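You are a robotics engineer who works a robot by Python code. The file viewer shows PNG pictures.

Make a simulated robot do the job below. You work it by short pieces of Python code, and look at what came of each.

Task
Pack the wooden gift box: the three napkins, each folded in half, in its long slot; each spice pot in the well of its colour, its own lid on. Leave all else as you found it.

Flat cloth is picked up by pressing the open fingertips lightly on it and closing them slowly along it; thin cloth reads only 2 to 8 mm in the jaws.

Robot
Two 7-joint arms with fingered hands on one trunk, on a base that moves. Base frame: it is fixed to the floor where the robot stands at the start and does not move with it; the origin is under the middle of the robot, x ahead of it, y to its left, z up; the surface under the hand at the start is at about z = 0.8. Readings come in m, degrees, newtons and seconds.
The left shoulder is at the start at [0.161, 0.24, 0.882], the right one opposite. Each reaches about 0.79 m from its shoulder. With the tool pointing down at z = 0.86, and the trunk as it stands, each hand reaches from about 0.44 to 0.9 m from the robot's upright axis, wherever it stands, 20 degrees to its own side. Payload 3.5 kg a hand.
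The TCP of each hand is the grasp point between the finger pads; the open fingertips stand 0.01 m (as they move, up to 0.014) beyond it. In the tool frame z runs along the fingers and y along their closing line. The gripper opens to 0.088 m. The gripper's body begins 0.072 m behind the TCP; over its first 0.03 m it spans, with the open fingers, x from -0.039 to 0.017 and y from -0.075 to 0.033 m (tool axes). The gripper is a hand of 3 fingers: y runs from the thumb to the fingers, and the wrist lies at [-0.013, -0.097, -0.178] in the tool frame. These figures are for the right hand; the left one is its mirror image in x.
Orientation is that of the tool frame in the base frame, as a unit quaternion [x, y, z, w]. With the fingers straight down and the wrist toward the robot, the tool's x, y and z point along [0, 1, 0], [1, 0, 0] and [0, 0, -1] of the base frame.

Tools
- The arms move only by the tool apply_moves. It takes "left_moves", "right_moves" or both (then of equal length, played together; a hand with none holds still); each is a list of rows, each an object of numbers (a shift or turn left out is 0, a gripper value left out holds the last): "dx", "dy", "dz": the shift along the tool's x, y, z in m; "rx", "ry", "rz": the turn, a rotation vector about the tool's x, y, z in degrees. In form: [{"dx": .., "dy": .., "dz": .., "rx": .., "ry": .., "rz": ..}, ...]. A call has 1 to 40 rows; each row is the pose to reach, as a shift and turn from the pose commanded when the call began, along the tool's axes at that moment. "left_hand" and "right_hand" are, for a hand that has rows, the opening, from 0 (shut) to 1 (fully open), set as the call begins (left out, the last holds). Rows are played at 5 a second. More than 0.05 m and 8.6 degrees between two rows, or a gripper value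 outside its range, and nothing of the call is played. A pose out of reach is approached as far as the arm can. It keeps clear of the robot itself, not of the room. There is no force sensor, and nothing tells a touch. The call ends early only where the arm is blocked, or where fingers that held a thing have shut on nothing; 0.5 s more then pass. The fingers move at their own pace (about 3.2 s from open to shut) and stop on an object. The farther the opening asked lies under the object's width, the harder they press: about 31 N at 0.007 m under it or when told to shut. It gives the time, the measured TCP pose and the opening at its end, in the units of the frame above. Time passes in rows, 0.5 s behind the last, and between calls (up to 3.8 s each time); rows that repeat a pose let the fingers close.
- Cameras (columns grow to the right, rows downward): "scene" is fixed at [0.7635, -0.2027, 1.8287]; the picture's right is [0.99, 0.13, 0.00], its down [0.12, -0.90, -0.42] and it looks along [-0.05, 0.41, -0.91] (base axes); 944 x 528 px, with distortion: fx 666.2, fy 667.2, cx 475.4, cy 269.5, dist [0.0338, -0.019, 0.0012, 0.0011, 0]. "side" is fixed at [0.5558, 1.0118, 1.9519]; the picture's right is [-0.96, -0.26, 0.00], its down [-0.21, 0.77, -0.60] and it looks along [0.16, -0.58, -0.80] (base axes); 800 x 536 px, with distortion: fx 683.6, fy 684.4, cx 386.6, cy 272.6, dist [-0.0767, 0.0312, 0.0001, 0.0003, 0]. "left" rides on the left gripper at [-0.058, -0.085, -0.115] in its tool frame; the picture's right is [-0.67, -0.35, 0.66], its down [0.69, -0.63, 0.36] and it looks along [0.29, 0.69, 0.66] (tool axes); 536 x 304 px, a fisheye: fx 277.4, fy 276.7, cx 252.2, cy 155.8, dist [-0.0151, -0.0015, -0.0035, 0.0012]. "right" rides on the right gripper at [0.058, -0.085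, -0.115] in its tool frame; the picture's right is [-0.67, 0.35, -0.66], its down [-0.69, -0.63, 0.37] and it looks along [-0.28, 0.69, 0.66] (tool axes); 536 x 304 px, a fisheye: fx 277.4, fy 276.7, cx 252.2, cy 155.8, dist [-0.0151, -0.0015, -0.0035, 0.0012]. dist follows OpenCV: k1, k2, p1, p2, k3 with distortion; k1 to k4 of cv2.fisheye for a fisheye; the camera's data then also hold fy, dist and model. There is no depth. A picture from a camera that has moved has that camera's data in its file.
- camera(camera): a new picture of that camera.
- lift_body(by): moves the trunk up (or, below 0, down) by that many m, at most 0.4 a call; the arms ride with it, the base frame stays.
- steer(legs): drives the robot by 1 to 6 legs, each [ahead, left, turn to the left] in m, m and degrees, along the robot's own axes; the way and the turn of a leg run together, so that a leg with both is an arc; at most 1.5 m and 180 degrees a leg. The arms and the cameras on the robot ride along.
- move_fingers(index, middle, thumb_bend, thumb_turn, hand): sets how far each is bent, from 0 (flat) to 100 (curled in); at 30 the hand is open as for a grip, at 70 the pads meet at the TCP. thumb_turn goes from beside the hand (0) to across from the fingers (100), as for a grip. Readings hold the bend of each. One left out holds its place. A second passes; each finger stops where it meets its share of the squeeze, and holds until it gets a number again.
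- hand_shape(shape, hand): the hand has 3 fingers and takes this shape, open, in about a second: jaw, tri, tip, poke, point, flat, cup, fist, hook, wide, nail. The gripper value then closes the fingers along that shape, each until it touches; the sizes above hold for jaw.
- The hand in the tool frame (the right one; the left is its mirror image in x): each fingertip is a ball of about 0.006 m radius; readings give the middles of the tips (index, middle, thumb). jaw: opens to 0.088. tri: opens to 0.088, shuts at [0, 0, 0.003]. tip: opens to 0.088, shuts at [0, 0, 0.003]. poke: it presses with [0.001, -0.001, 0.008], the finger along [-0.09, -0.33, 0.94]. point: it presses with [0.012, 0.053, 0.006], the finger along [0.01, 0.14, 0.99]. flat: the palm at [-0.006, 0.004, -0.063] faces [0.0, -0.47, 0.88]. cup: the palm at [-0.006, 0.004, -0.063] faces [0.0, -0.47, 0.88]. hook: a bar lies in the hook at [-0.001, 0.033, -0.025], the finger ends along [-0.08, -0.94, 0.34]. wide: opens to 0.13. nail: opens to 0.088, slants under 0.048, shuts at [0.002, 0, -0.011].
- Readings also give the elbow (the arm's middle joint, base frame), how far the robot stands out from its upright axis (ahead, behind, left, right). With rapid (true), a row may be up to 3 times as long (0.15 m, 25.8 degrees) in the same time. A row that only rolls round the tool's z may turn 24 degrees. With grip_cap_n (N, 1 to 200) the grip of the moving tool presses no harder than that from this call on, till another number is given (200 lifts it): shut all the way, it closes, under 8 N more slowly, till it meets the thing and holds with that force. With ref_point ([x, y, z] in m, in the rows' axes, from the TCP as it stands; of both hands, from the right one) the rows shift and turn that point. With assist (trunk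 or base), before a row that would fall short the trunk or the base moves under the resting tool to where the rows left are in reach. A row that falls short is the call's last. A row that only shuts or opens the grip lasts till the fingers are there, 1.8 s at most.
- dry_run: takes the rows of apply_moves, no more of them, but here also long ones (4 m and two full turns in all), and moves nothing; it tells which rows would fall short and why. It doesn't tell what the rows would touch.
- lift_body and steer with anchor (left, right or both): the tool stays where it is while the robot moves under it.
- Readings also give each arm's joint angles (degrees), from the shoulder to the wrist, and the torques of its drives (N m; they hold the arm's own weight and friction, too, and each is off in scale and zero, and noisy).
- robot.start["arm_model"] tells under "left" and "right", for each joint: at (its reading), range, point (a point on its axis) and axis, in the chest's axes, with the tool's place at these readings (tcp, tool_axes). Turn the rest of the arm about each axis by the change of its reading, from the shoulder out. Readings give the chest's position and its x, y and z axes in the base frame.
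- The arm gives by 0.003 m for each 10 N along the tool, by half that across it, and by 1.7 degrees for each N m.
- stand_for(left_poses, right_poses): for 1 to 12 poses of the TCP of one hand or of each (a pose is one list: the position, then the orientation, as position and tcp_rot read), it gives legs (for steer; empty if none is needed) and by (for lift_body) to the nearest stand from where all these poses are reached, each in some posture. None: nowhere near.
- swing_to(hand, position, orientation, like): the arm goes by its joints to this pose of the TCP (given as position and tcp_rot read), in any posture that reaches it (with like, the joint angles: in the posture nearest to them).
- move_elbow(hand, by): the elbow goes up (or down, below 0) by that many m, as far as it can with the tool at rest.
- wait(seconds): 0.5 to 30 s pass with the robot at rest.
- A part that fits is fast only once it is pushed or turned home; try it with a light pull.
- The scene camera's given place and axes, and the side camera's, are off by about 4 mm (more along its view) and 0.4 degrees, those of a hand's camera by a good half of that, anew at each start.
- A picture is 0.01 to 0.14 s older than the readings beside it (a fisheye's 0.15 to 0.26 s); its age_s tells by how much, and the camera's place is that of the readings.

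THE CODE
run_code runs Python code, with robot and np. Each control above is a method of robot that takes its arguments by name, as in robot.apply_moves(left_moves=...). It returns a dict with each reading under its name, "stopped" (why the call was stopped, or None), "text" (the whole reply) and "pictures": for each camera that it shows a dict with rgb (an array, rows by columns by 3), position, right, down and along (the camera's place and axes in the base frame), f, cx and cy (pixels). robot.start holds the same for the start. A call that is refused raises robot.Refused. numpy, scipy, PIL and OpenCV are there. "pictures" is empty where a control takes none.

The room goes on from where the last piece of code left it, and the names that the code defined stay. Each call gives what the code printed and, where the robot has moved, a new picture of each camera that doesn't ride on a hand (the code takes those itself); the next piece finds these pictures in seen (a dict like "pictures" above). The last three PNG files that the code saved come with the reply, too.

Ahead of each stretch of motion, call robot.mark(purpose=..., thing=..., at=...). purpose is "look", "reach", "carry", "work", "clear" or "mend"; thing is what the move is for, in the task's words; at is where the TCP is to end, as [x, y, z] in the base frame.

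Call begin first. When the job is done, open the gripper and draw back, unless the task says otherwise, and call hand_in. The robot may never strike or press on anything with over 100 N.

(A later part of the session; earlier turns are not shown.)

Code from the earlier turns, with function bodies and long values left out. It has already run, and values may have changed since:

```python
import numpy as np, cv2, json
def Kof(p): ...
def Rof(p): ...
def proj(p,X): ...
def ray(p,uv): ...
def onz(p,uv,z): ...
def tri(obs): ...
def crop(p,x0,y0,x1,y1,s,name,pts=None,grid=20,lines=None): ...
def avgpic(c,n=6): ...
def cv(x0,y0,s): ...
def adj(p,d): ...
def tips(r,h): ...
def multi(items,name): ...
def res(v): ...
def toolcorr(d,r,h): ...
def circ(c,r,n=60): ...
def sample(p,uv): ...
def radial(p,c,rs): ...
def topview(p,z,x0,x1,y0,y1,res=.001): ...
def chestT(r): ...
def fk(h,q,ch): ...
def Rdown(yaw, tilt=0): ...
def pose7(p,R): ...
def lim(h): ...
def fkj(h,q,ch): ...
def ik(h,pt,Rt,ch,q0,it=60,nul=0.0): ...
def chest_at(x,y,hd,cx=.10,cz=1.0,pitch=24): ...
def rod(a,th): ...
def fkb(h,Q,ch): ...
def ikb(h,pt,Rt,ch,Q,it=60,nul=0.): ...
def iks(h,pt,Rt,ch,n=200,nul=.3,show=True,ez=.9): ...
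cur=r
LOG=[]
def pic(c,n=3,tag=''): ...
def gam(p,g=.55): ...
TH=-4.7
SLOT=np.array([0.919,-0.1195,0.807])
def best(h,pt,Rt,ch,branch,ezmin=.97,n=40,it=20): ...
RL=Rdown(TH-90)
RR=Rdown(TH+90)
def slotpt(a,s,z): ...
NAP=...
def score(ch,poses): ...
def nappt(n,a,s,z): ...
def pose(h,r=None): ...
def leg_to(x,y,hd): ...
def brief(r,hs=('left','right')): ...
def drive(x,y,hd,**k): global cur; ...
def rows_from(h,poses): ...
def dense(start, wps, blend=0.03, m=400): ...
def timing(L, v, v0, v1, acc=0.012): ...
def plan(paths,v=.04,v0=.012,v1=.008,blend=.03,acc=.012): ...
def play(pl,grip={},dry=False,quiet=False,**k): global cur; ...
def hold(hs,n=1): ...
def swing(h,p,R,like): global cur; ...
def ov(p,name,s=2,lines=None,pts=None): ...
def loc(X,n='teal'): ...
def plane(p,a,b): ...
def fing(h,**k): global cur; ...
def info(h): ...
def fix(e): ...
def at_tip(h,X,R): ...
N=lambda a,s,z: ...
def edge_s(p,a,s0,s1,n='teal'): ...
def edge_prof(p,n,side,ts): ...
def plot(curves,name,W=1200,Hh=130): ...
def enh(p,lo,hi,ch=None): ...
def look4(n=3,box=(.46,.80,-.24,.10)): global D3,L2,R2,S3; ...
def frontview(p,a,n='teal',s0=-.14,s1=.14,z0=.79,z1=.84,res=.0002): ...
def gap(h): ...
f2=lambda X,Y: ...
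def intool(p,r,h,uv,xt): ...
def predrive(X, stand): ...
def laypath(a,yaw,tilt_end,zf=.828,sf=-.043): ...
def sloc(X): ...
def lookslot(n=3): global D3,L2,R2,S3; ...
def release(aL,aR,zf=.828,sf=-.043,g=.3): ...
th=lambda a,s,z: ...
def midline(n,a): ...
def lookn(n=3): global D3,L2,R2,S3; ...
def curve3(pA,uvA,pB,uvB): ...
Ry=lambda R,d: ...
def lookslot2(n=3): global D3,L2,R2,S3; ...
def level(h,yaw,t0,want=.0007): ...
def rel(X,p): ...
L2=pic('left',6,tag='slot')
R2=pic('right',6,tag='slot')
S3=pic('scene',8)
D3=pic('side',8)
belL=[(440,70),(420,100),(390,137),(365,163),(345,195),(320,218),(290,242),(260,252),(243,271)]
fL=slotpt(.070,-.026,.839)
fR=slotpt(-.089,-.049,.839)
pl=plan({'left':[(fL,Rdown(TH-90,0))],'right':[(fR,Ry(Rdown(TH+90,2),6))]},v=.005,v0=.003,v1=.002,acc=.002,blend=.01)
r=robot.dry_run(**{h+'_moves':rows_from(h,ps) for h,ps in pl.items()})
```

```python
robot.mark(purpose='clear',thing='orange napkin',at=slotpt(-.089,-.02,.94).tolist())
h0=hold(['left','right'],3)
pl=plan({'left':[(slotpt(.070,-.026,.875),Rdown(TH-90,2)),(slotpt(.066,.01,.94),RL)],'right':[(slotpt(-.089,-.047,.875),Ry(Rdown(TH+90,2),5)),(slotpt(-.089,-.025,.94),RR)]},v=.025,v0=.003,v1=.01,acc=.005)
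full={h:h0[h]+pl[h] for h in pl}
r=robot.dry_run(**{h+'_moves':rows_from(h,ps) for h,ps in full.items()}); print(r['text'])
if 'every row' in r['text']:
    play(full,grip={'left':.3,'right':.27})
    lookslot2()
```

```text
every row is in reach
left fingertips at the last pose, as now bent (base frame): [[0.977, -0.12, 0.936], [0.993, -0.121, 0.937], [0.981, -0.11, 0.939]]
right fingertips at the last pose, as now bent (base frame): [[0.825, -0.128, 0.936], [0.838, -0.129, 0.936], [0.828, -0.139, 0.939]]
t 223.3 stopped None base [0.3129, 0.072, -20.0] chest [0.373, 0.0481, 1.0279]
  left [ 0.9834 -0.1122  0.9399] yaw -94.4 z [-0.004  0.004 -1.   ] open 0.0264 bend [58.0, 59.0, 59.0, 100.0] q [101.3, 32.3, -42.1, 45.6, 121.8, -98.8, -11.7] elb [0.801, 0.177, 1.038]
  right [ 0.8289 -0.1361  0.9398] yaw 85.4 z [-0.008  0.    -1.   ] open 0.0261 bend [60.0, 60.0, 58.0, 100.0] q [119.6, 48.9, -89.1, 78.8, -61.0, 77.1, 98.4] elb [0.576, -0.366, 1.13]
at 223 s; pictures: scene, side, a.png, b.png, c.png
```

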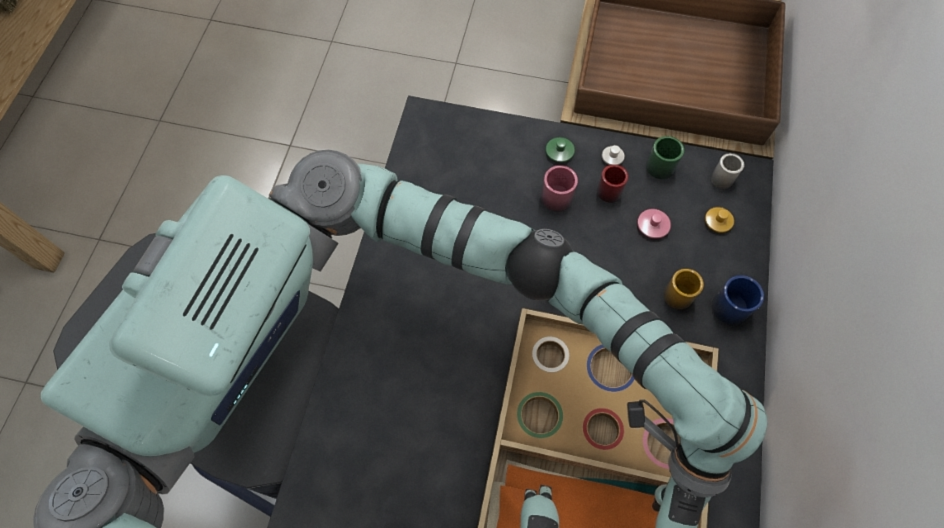

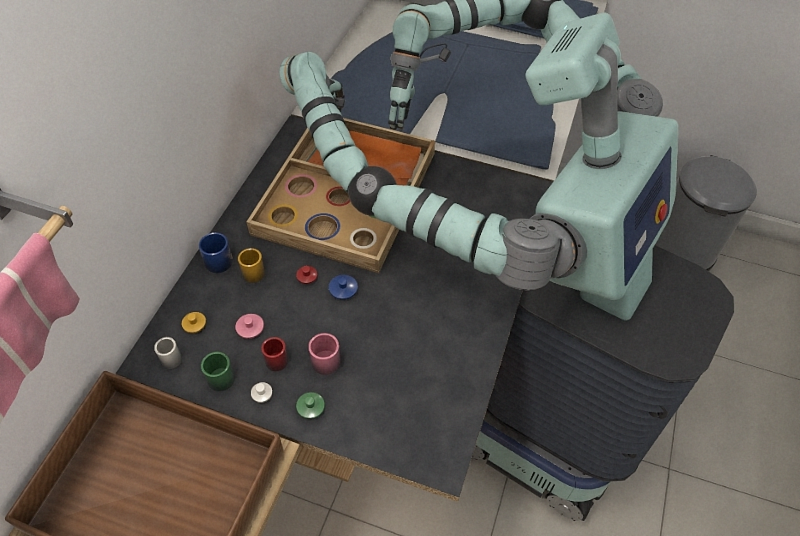

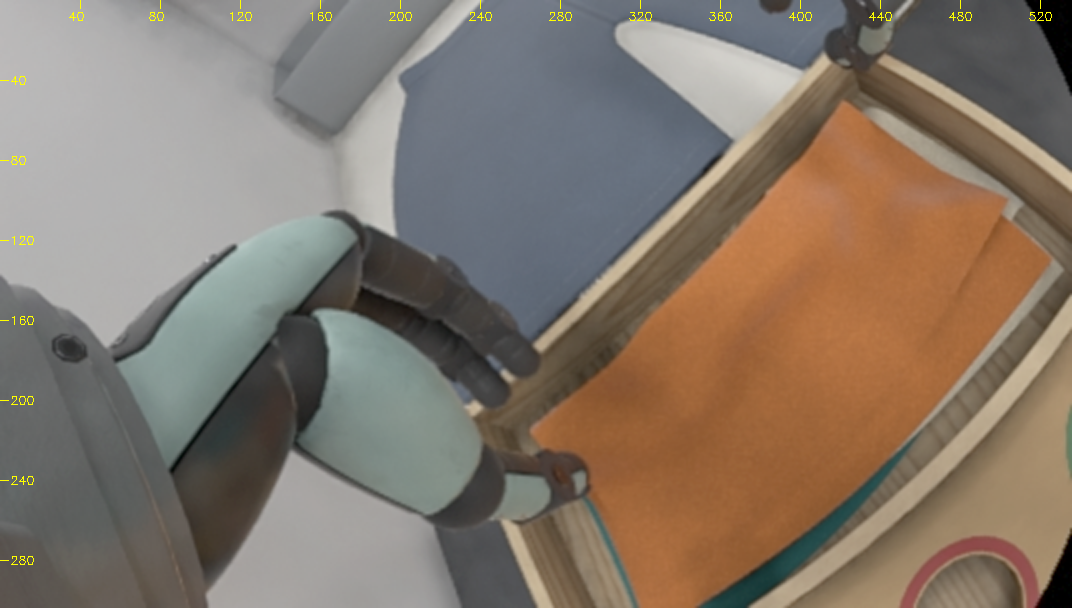

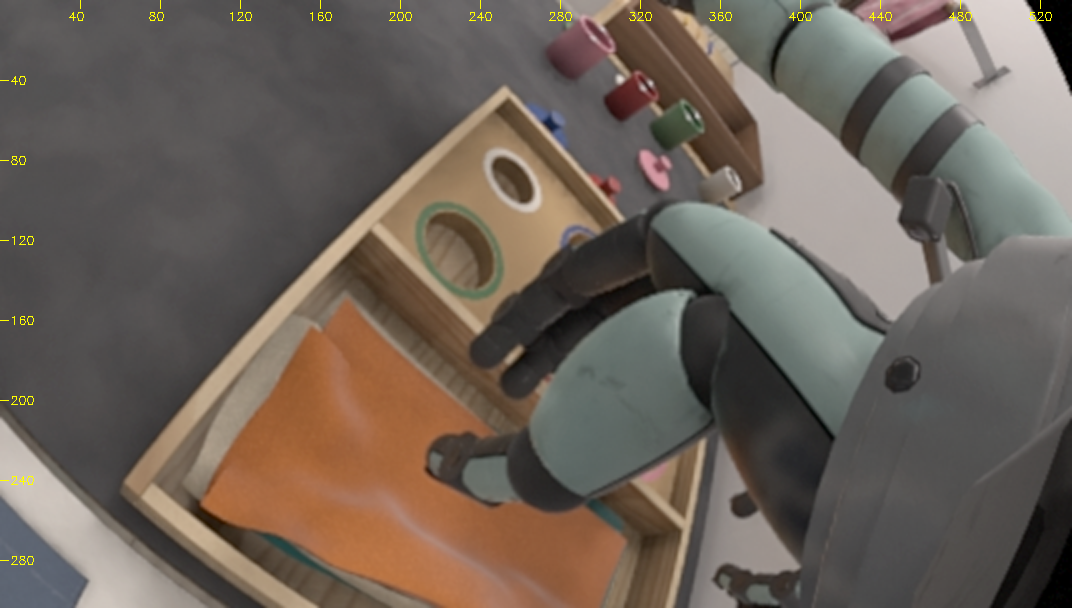

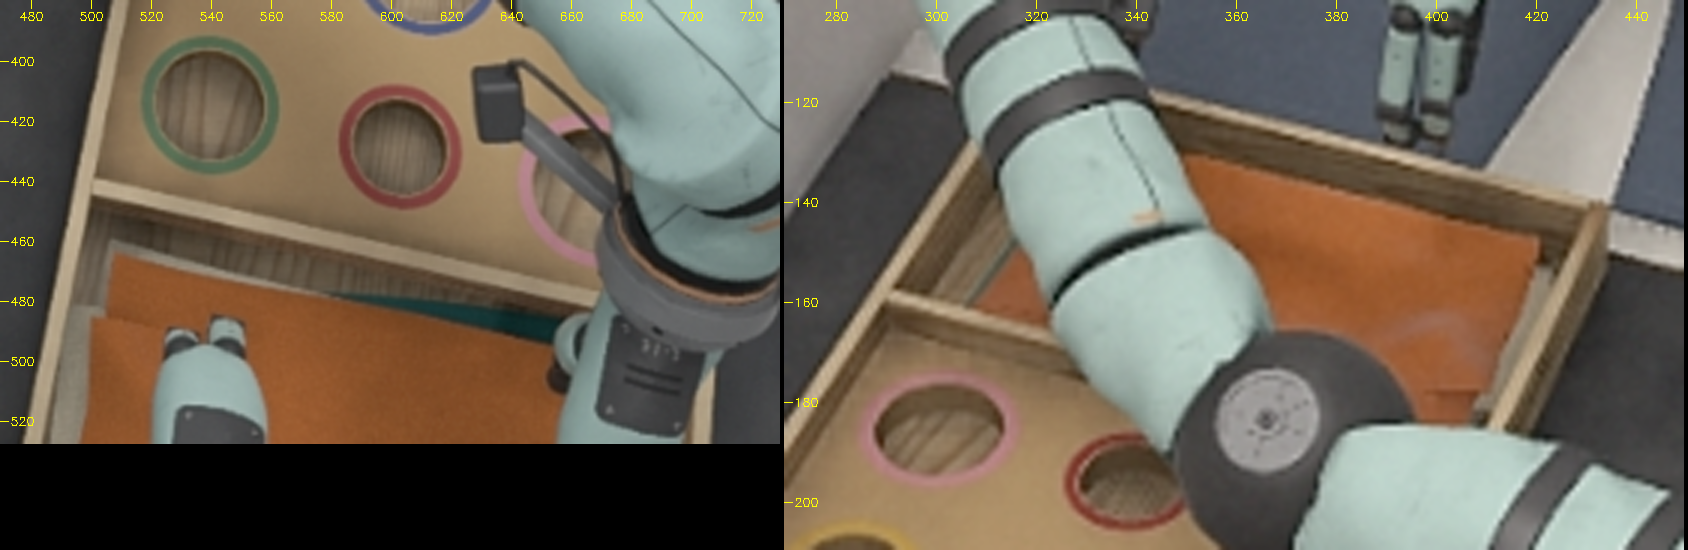

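```python
for n,o in {'top near':[(L2,(503,99)),(R2,(156,163)),(S3,(500,486))],'bot near':[(L2,(525,131)),(R2,(173,148)),(S3,(507,464))],'fold near':[(L2,(421,50)),(R2,(101,253)),(D3,(420,147))]}.items():
    X,e=tri(o); print(n,sloc(X),np.round(e,4))
print('far fold',sloc(onz(L2,(265,215),.824)),'far bottom',sloc(onz(R2,(313,269),.818)))
multi([(gam(L2,.8),250,30,536,304,3),(gam(R2,.8),250,230,340,304,6)],'a.png')
```

```text
top near [[-0.1323  0.0276  0.8206]] [0.0005 0.0002 0.0005]
bot near [[-0.1278  0.0616  0.8103]] [0.0013 0.001  0.0007]
fold near [[-0.1216 -0.0756  0.8257]] [0.0007 0.001  0.0015]
far fold [[ 0.1268 -0.0647  0.824 ]] far bottom [[0.1162 0.0599 0.818 ]]
at 223 s; pictures: a.png
```

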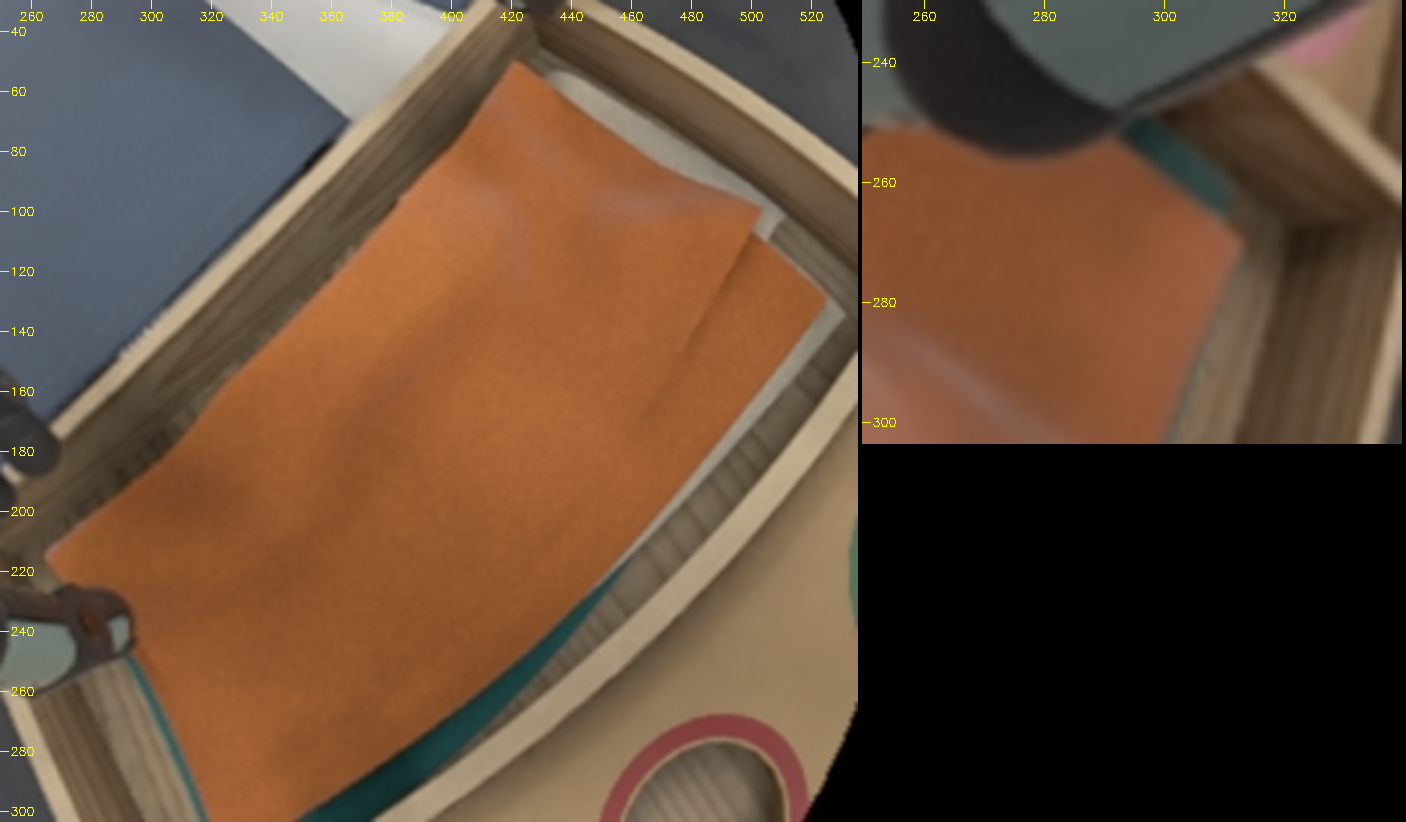

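```python
L2=pic('left',6,tag='slot');R2=pic('right',6,tag='slot');S3=pic('scene',8)
multi([(gam(L2,.8),470,70,536,150,8),(gam(R2,.8),130,130,200,200,9),(gam(S3,.8),480,445,540,528,8)],'a.png')
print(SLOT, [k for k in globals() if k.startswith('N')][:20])
```

```text
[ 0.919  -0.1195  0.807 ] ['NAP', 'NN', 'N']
at 223 s; pictures: a.png
```

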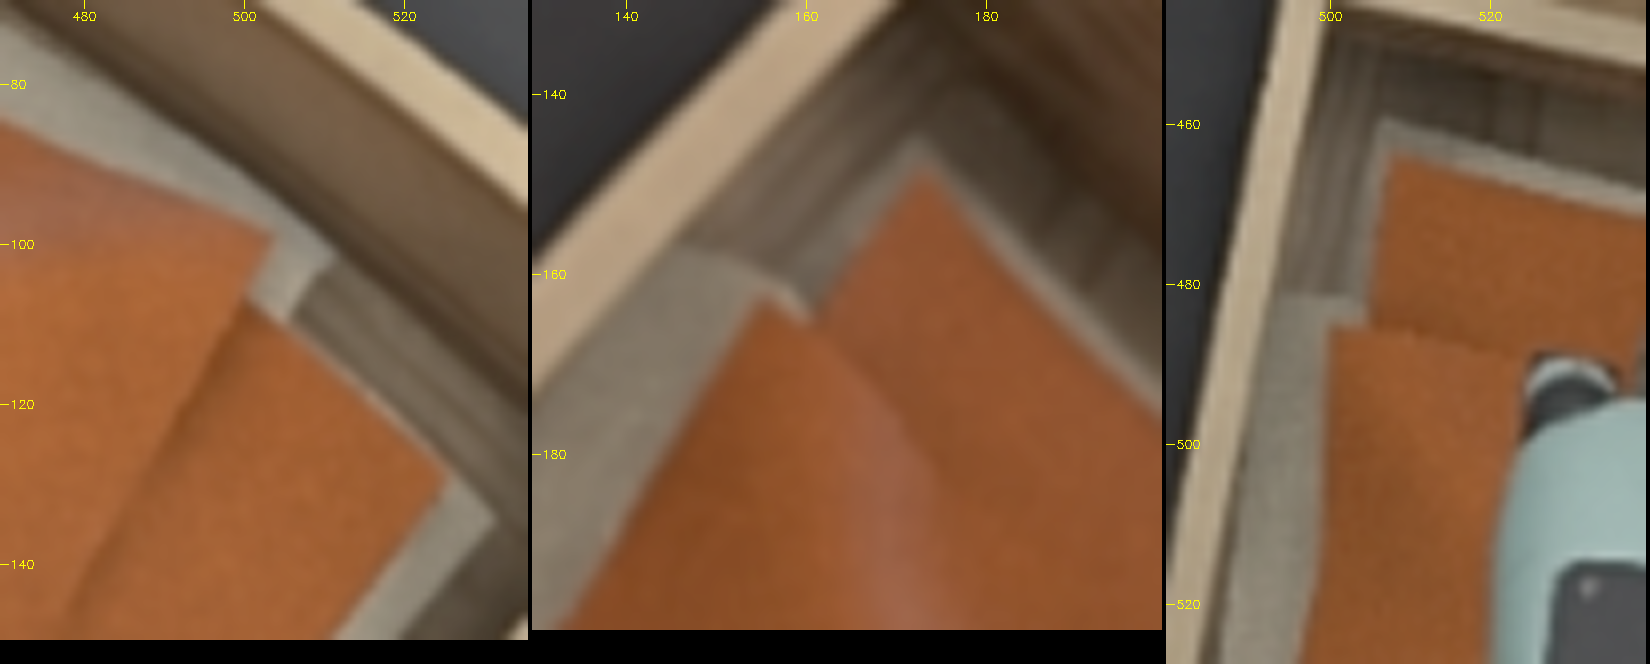

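```python
C={}
for n,o in {'o top':[(L2,(503.5,99)),(R2,(155.5,162)),(S3,(500,485.3))],'o bot':[(L2,(525.3,129.5)),(R2,(173,148)),(S3,(507.3,463.8))],'c top':[(L2,(511.5,101)),(R2,(144.5,156.5)),(S3,(493,481))],'c bot':[(L2,(531.5,134.5)),(R2,(172.3,144.8)),(S3,(506.3,459))]}.items():
    X,e=tri(o); C[n]=X; print(n,sloc(X),np.round(e,4))
print(np.linalg.norm((C['o top']-C['o bot'])[:2]),np.linalg.norm((C['c top']-C['c bot'])[:2]))
print([(i,e['cam'],e['tag'],e['r']['clock']) for i,e in enumerate(LOG)][-70:])
```

```text
o top [[-0.1328  0.0282  0.8204]] [0.0008 0.0004 0.0006]
o bot [[-0.1279  0.0613  0.8117]] [0.0009 0.0005 0.0004]
c top [[-0.1443  0.0327  0.8071]] [0.0009 0.0009 0.0015]
c bot [[-0.1308  0.0683  0.8063]] [0.0004 0.0002 0.0005]
0.03341863922557711 0.038090720101970954
[(90, 'left', 'cream', 128.1), (91, 'right', 'cream', 128.1), (92, 'left', 'cream', 131.0), (93, 'right', 'cream', 131.0), (94, 'left', 'cream', 134.5), (95, 'right', 'cream', 134.5), (96, 'left', 'cream', 137.1), (97, 'right', 'cream', 137.1), (98, 'left', 'cream', 138.2), (99, 'right', 'cream', 138.2), (100, 'left', 'cream', 140.5), (101, 'right', 'cream', 140.5), (102, 'left', 'cream', 143.3), (103, 'right', 'cream', 143.3), (104, 'left', 'slot', 150.3), (105, 'right', 'slot', 150.3), (106, 'left', 'slot', 155.8), (107, 'right', 'slot', 155.8), (108, 'left', 'slot', 158.1), (109, 'right', 'slot', 158.1), (110, 'left', 'slot', 161.2), (111, 'right', 'slot', 161.2), (112, 'left', 'slot', 162.2), (113, 'right', 'slot', 162.2), (114, 'left', 'slot', 167.0), (115, 'right', 'slot', 167.0), (116, 'left', 'orange', 170.7), (117, 'right', 'orange', 170.7), (118, 'left', 'orange', 176.0), (119, 'right', 'orange', 176.0), (120, 'left', 'orange', 179.4), (121, 'right', 'orange', 179.4), (122, 'left',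 'orange', 181.4), (123, 'right', 'orange', 181.4), (124, 'left', 'orange', 183.9), (125, 'right', 'orange', 183.9), (126, 'left', 'orange', 185.5), (127, 'right', 'orange', 185.5), (128, 'left', 'orange', 186.3), (129, 'right', 'orange', 186.3), (130, 'left', 'orange', 187.2), (131, 'right', 'orange', 187.2), (132, 'left', 'orange', 189.3), (133, 'right', 'orange', 189.3), (134, 'left', 'orange', 192.1), (135, 'right', 'orange', 192.1), (136, 'left', 'orange', 193.6), (137, 'right', 'orange', 193.6), (138, 'left', 'orange', 194.6), (139, 'right', 'orange', 194.6), (140, 'left', 'orange', 199.3), (141, 'right', 'orange', 199.3), (142, 'left', 'slot', 206.8), (143, 'right', 'slot', 206.8), (144, 'left', 'slot', 211.3), (145, 'right', 'slot', 211.3), (146, 'left', 'slot', 211.3), (147, 'right', 'slot', 211.3), (148, 'left', 'slot', 211.3), (149, 'right', 'slot', 211.3), (150, 'left', 'slot', 214.3), (151, 'right', 'slot', 214.3), (152, 'left', 'slot', 216.5), (153, 'right', 'slot', 216.5), (154, 'left', 'slot', 219.2), (155, 'right', 'slot', 219.2), (156, 'left', 'slot', 223.3), (157, 'right', 'slot', 223.3), (158, 'left', 'slot', 223.3), (159, 'right', 'slot', 223.3)]
at 223 s; pictures: none, as the robot has not moved
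```

```python
Lc=fix(LOG[114]); Rc=fix(LOG[115])
ov(gam(Lc,.8),'a.png'); ov(gam(Rc,.8),'b.png')
print(NAP)
```

```text
{'teal': array([ 0.6224309 , -0.0604971 ,  0.80124243]), 'cream': array([0.64378133, 0.20078125, 0.80128353]), 'orange': array([0.66596041, 0.46137966, 0.80120867])}
at 223 s; pictures: a.png, b.png
```

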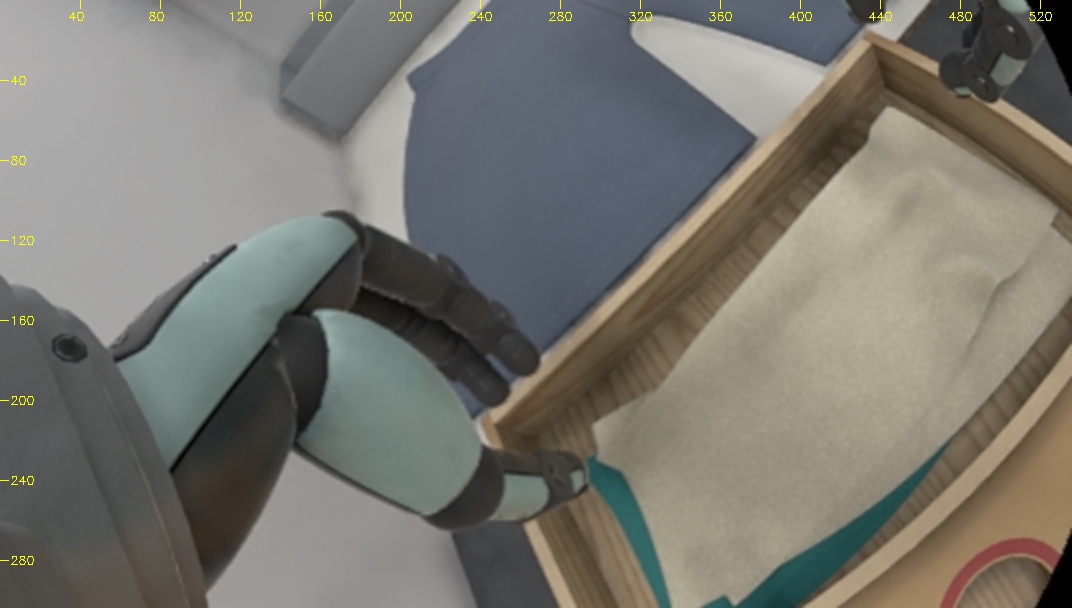

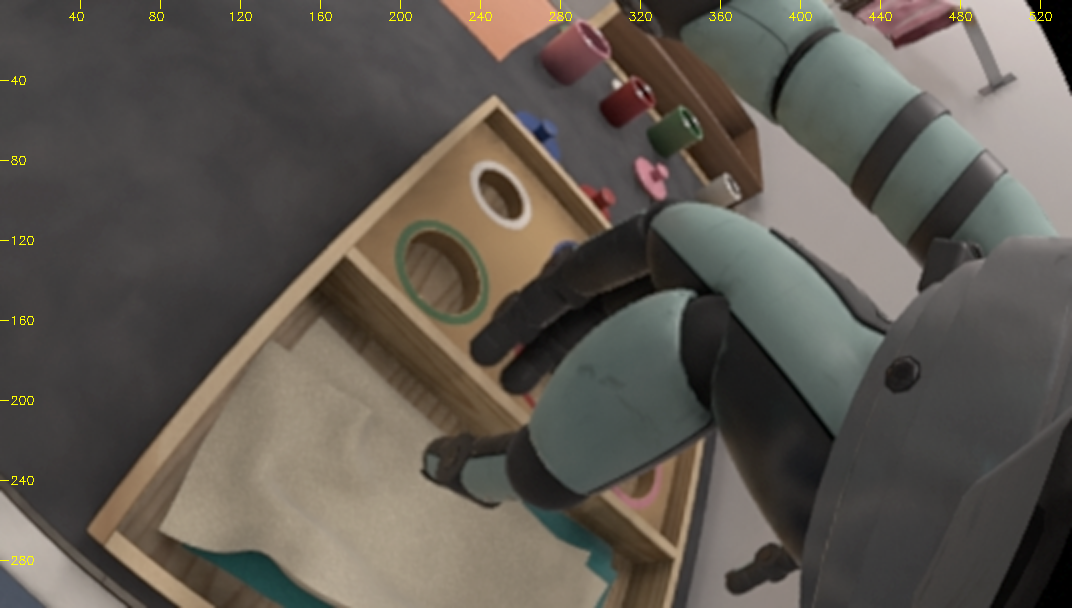

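```python
multi([(enh(Lc) if False else gam(Lc,1.0),320,260,420,304,8),(gam(Rc,1.0),260,250,320,304,8),(gam(Rc,1.0),120,150,190,200,8)],'a.png')
for n,p,uv in [('top near',Rc,(137.5,171.5)),('bot near',Rc,(160,158)),('top near L',Lc,(527,105))]: print(n,sloc(onz(p,uv,.809)))
for n,p,uv in [('far1',Rc,(293,275)),('far2',Rc,(304,291)),('farL',Lc,(363,298))]: print(n,sloc(onz(p,uv,.812)))
```

```text
top near [[-0.1394  0.037   0.809 ]]
bot near [[-0.1309  0.0669  0.809 ]]
top near L [[-0.1404  0.0363  0.809 ]]
far1 [[0.0911 0.0614 0.812 ]]
far2 [[0.1207 0.0515 0.812 ]]
farL [[0.0945 0.0549 0.812 ]]
at 223 s; pictures: a.png
```

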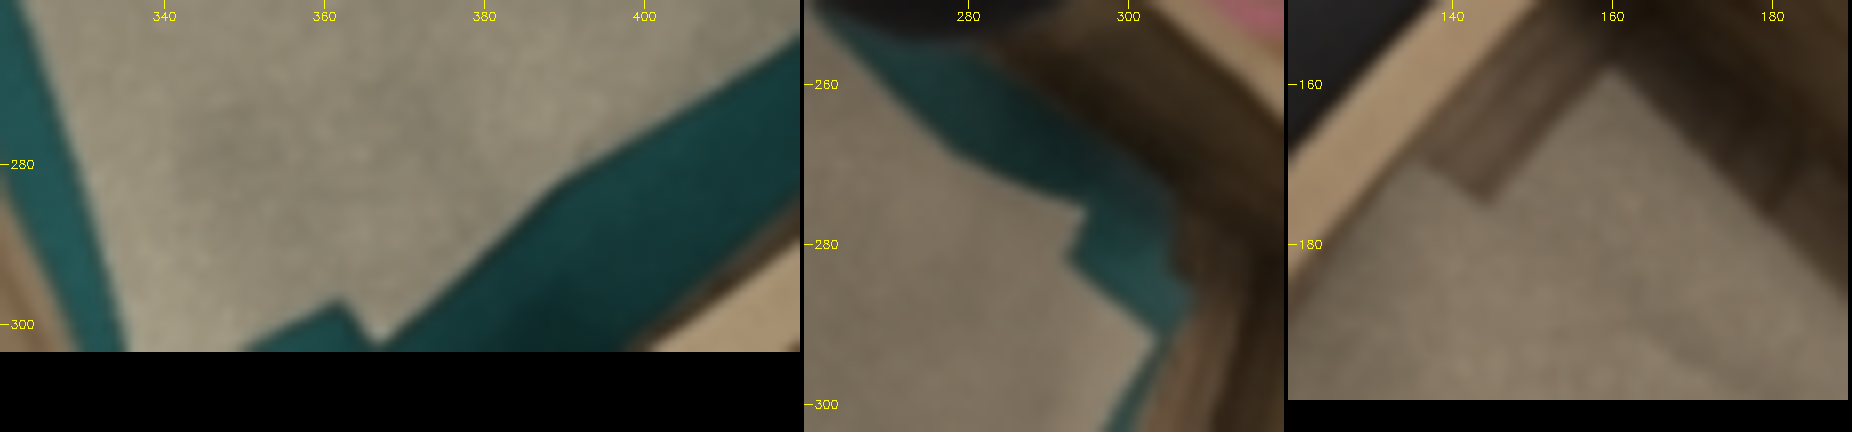

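```python
p,R=pose('right'); Tt=(tips(cur,'right')-p)@R; print(Tt.round(4))
Rs=Rdown(TH+90,-14)
fm=Tt[:2].mean(0)
def tcp_for(a,s,z,R=Rs): return slotpt(a,s,z)-R@fm
print(sloc(tcp_for(-.116,.008,.822)+Tt@Rs.T))
pl=plan({'right':[(tcp_for(-.114,.004,.86),Rs),(tcp_for(-.116,.008,.822),Rs),(tcp_for(-.114,.036,.822),Rs)]},v=.025,v0=.01,v1=.003,acc=.006,blend=.015)
print(robot.dry_run(right_moves=rows_from('right',pl['right']))['text'])
print(cur['right_joint torques'])
```

```text
[[ 0.0053  0.018   0.0031]
 [-0.0092  0.0181  0.0027]
 [ 0.0004 -0.0195  0.0012]]
[[-0.1232  0.0079  0.8218]
 [-0.1088  0.0081  0.8222]
 [-0.1183 -0.028   0.8327]]
every row is in reach
right fingertips at the last pose, as now bent (base frame): [[0.801, -0.073, 0.822], [0.815, -0.075, 0.822], [0.804, -0.109, 0.832]]
[13.67, 5.21, 7.84, -2.2, 0.35, -0.09, -0.05]
at 223 s; pictures: scene, side
```

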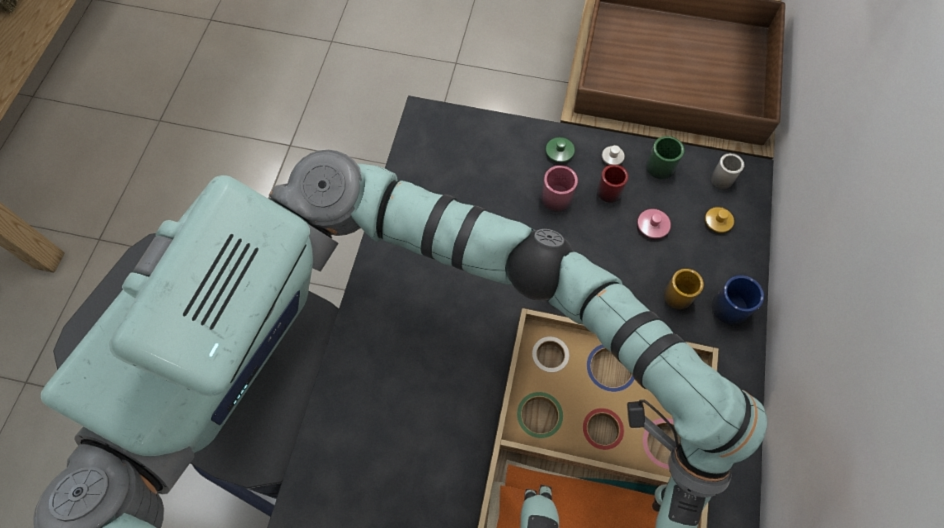

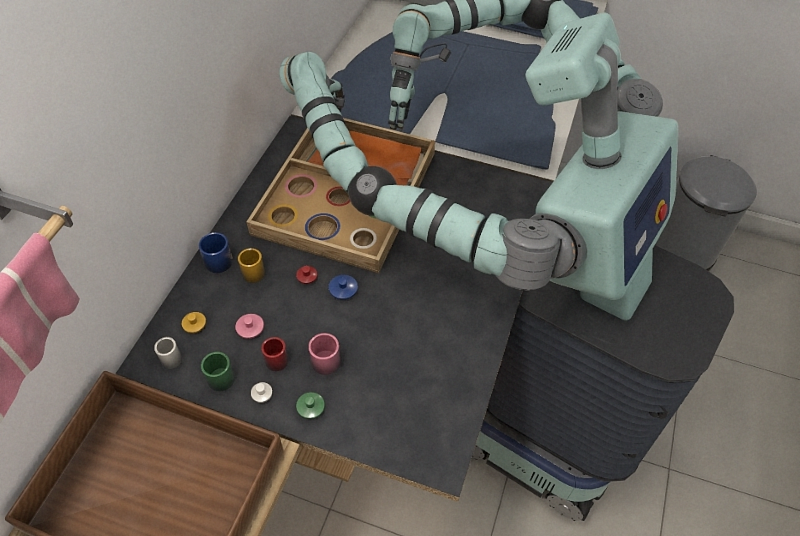

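```python
zt=.821
robot.mark(purpose='work',thing='orange napkin',at=tcp_for(-.115,.034,zt).tolist())
p1=plan({'right':[(tcp_for(-.114,.004,.85),Rs),(tcp_for(-.116,.008,zt),Rs)]},v=.025,v0=.01,v1=.003,acc=.006,blend=.015)['right']
p2=[(tcp_for(-.116,s,zt),Rs) for s in (.010,.014,.018)]
play({'right':p1+p2})
print(cur['right_joint torques'],sloc(tips(cur,'right')))
def lookc():
    global L2,R2,S3
    L2=pic('left',4,tag='slot');R2=pic('right',4,tag='slot');S3=pic('scene',6)
    multi([(gam(L2,.8),400,30,536,170,5),(gam(R2,.8),140,90,300,260,4),(gam(S3,.8),480,445,560,528,7)],'a.png')
lookc()
```

```text
t 226.2 stopped None base [0.313, 0.072, -20.0] chest [0.3732, 0.0482, 1.0277]
  right [ 0.8014 -0.1079  0.8287] yaw 85.3 z [-0.028 -0.243 -0.97 ] open 0.0261 bend [60.0, 60.0, 58.0, 100.0] q [119.3, 41.5, -99.9, 89.0, -71.5, 62.7, 116.5] elb [0.6, -0.338, 1.116]
[13.93, 5.53, 7.81, -2.04, 0.16, -0.27, -0.03] [[-0.1235  0.0186  0.8213]
 [-0.109   0.0188  0.8216]
 [-0.1186 -0.0173  0.8323]]
at 226 s; pictures: scene, side, a.png
```

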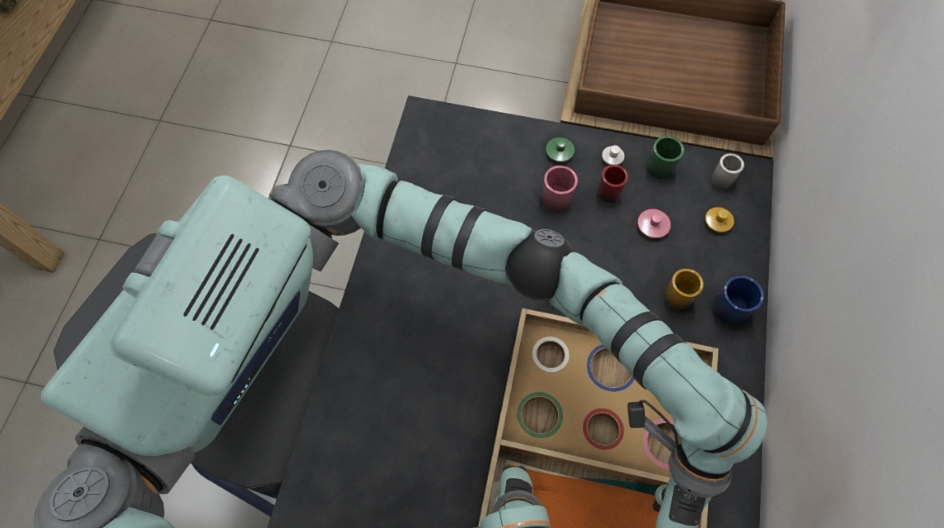

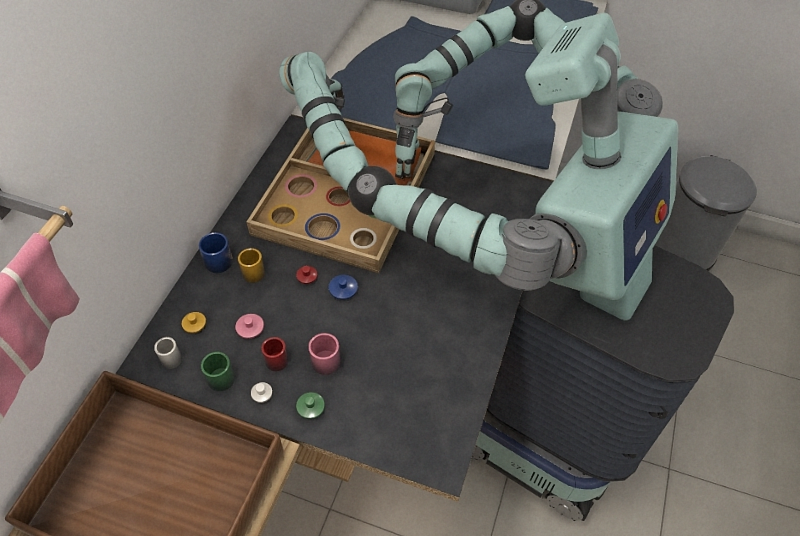

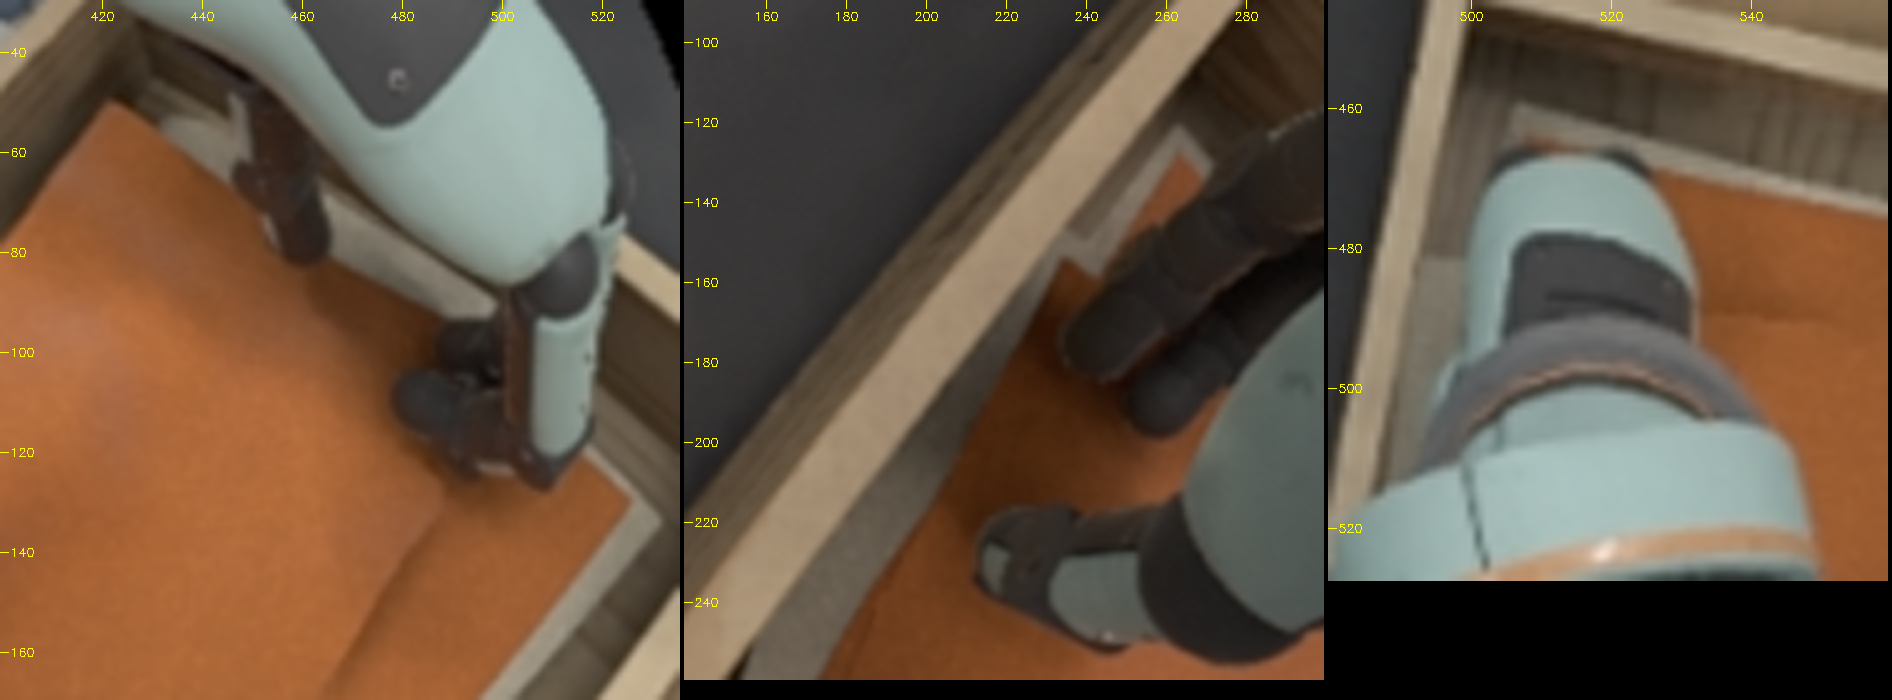

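```python
for n,uv in [('o top',(234,153.5)),('o bot',(264,127)),('c bot',(263,120.5))]:
    print(n,[sloc(onz(R2,uv,z))[0].tolist() for z in (.808,.812,.816)])
print(proj(R2,tips(cur,'right')).round(1), proj(L2,tips(cur,'right')).round(1))
print([sloc(onz(L2,uv,.817))[0].tolist() for uv in [(488,127),(478,143),(464,168)]])
```

```text
o top [[-0.1334, 0.0313, 0.808], [-0.1344, 0.0291, 0.812], [-0.1355, 0.0268, 0.816]]
o bot [[-0.1274, 0.0651, 0.808], [-0.1286, 0.0619, 0.812], [-0.1299, 0.0588, 0.816]]
c bot [[-0.131, 0.0686, 0.808], [-0.1322, 0.0654, 0.812], [-0.1333, 0.0622, 0.816]]
[[244.8 174.3]
 [261.  189.2]
 [227.7 226.5]] [[492.   99.4]
 [484.1 109.8]
 [460.7  75.3]]
[[-0.1, 0.0308, 0.817], [-0.0814, 0.0331, 0.817], [-0.0554, 0.0386, 0.817]]
at 226 s; pictures: none, as the robot has not moved
```

```python
zt=.8175
play({'right':[(tcp_for(-.116,.018,zt+.001),Rs),(tcp_for(-.116,.018,zt),Rs)]+[(tcp_for(-.116,s,zt),Rs) for s in (.020,.024,.028)]})
print(cur['right_joint torques'],sloc(tips(cur,'right')))
lookc()
```

```text
t 227.6 stopped None base [0.3129, 0.072, -20.0] chest [0.3729, 0.0483, 1.0277]
  right [ 0.8028 -0.0979  0.8253] yaw 85.3 z [-0.028 -0.243 -0.97 ] open 0.0241 bend [60.0, 60.0, 58.0, 100.0] q [119.1, 39.8, -99.8, 88.2, -71.6, 62.2, 117.6] elb [0.604, -0.331, 1.113]
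[13.37, 4.85, 7.32, -1.68, 0.14, -0.39, -0.02] [[-0.123   0.028   0.8181]
 [-0.108   0.0277  0.8183]
 [-0.118  -0.0072  0.8289]]
at 228 s; pictures: scene, side, a.png
```

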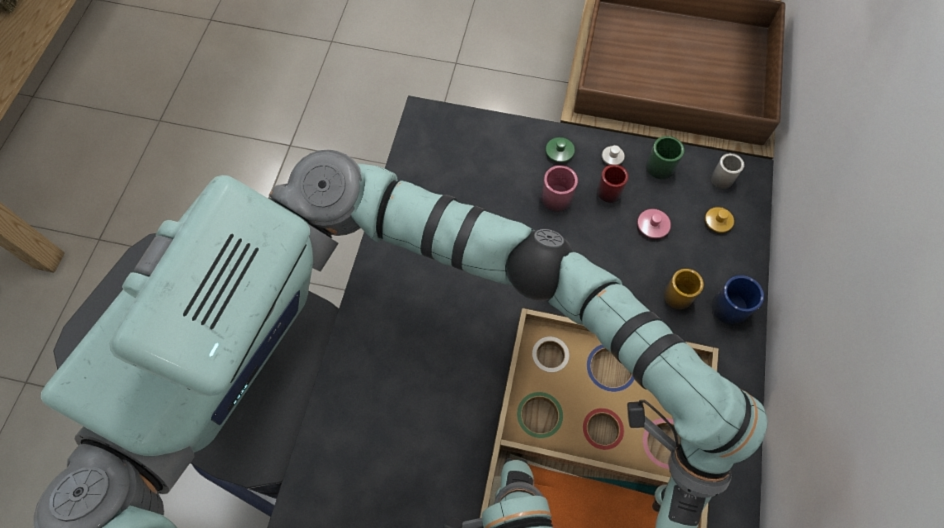

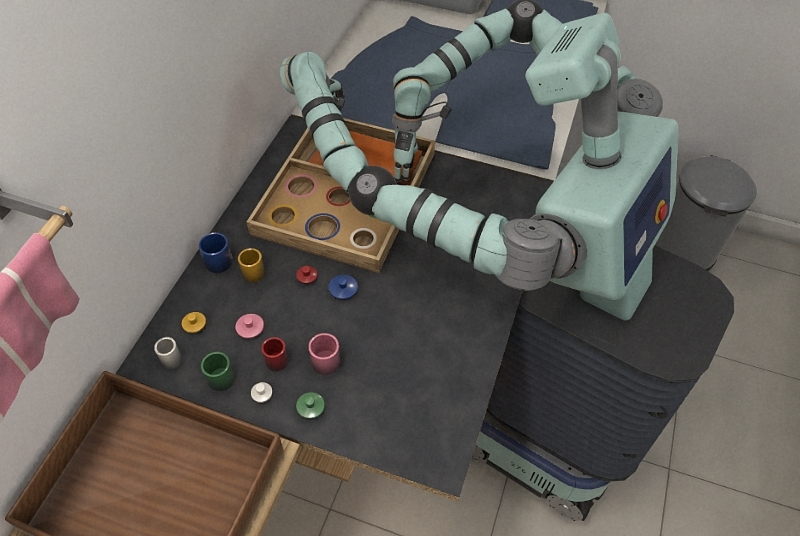

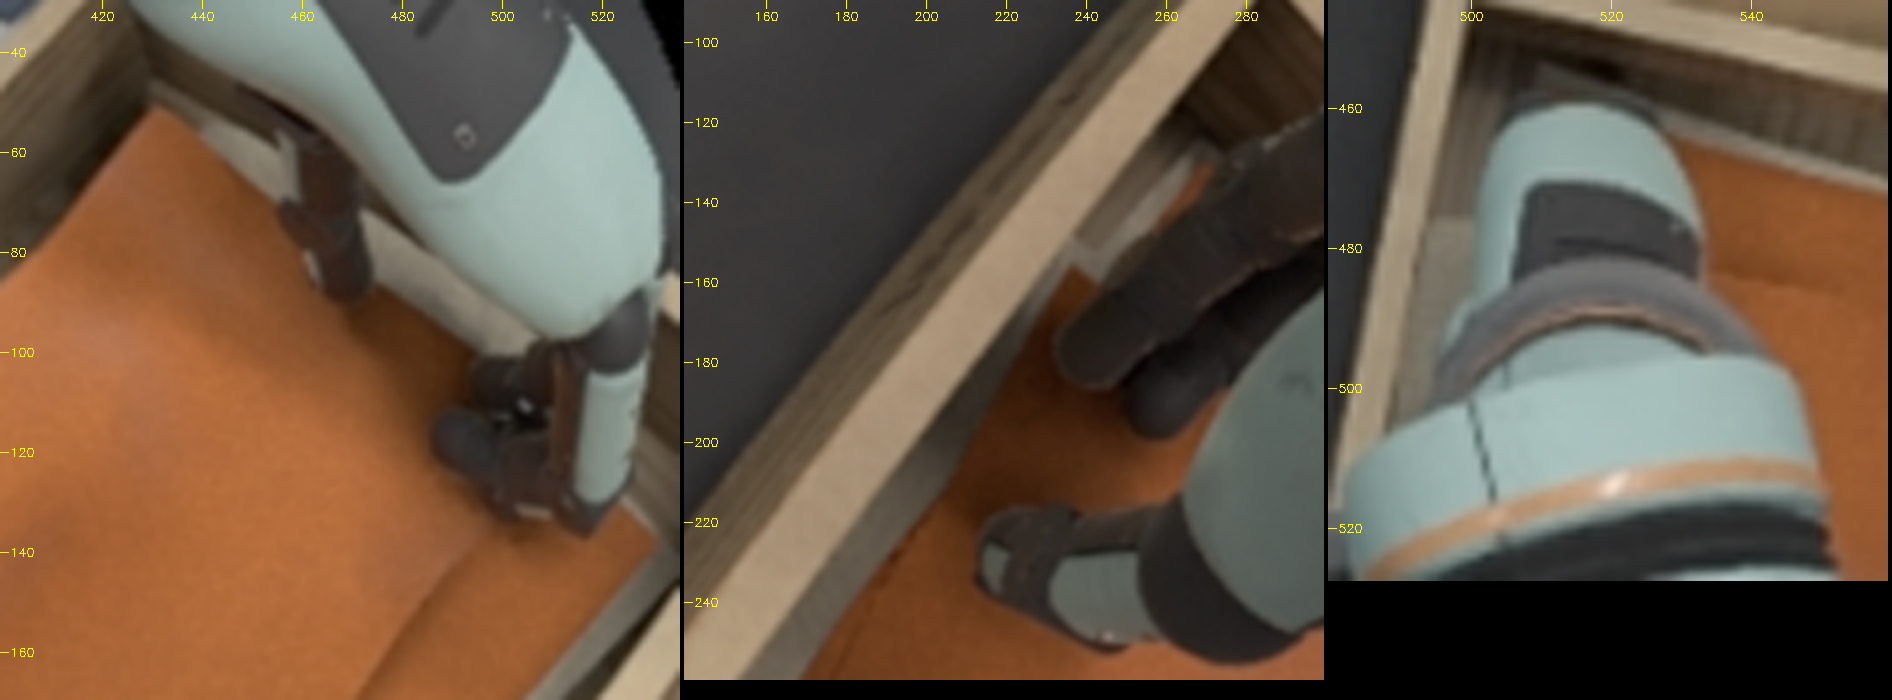

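```python
R2=pic('right',8,tag='slot')
def grid_lines(z):
    L=[]
    for a in (-.1435,-.135,-.125):
        L.append(np.array([slotpt(a,s,z) for s in np.linspace(-.03,.08,12)]))
    for s in (0,.02,.04,.06,.081):
        L.append(np.array([slotpt(a,s,z) for a in np.linspace(-.1435,-.11,5)]))
    return L
crop(gam(R2,.6),170,105,290,240,8,'a.png')
```

```text
at 228 s; pictures: a.png
```

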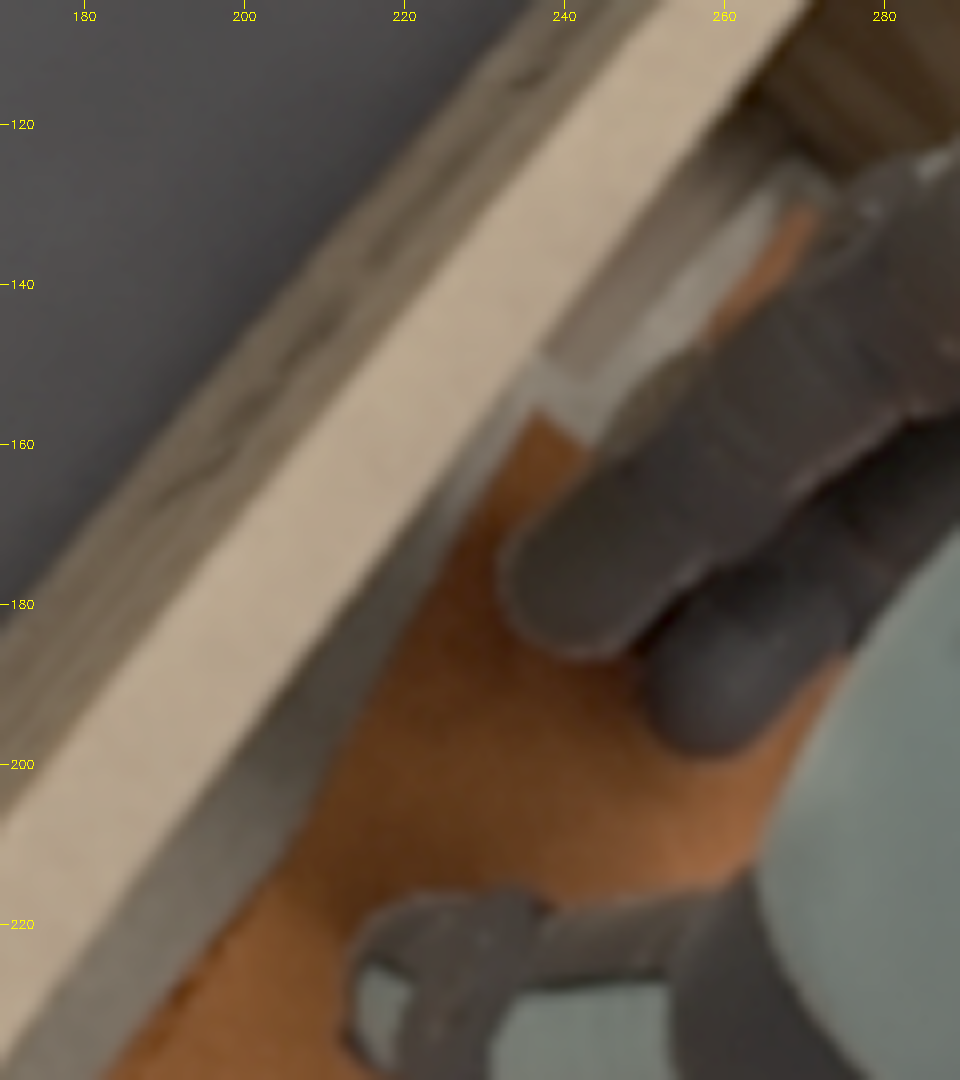

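```python
print(proj(R2,tips(cur,'right')).round(1), sloc(R2['position']))
for n,z,uvs in [('o top edge',.812,[(236.7,155.5),(228,171),(218,188),(207,209),(195,224)]),('o bot',.810,[(269,130),(258,146)]),('c bot',.808,[(268,124.5),(255,138),(243,152)]),('c top',.808,[(237,148),(243,152)]),('rim inner',.845,[(262,116),(237,148),(210,182),(171,236)])]:
    print(n,[sloc(onz(R2,uv,z))[0].tolist() for uv in uvs])
```

```text
[[244.3 174.9]
 [260.6 190.9]
 [227.8 226.4]] [[-0.1752 -0.0473  0.9611]]
o top edge [[-0.1325, 0.0375, 0.812], [-0.1311, 0.0253, 0.812], [-0.1298, 0.0124, 0.812], [-0.1277, -0.0021, 0.812], [-0.1283, -0.0137, 0.812]]
o bot [[-0.124, 0.0723, 0.81], [-0.1238, 0.0557, 0.81]]
c bot [[-0.1264, 0.0768, 0.808], [-0.1283, 0.06, 0.808], [-0.1293, 0.0451, 0.808]]
c top [[-0.1343, 0.044, 0.808], [-0.1293, 0.0451, 0.808]]
rim inner [[-0.1439, 0.0478, 0.845], [-0.1442, 0.022, 0.845], [-0.1447, -0.0013, 0.845], [-0.1443, -0.0322, 0.845]]
at 228 s; pictures: none, as the robot has not moved
```

```python
robot.mark(purpose='work',thing='orange napkin',at=tcp_for(-.112,.043,zt).tolist())
rows=[(tcp_for(a,s,zt),Rs) for a,s in ((-.1155,.031),(-.114,.036),(-.113,.040),(-.112,.043))]
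play({'right':rows})
print(cur['right_joint torques'],sloc(tips(cur,'right')))
lookc(); ov(gam(L2,.8),'b.png')
```

```text
t 228.9 stopped None base [0.3129, 0.072, -20.0] chest [0.3728, 0.0484, 1.0277]
  right [ 0.8076 -0.0826  0.8256] yaw 85.4 z [-0.026 -0.241 -0.97 ] open 0.0238 bend [59.0, 59.0, 58.0, 100.0] q [119.4, 37.1, -99.4, 86.1, -71.5, 62.3, 118.3] elb [0.611, -0.319, 1.112]
[12.64, 5.96, 6.92, -1.75, 0.12, -0.42, -0.06] [[-0.1193  0.0436  0.8173]
 [-0.1052  0.0441  0.8181]
 [-0.1144  0.0084  0.8292]]
at 229 s; pictures: scene, side, a.png, b.png
```

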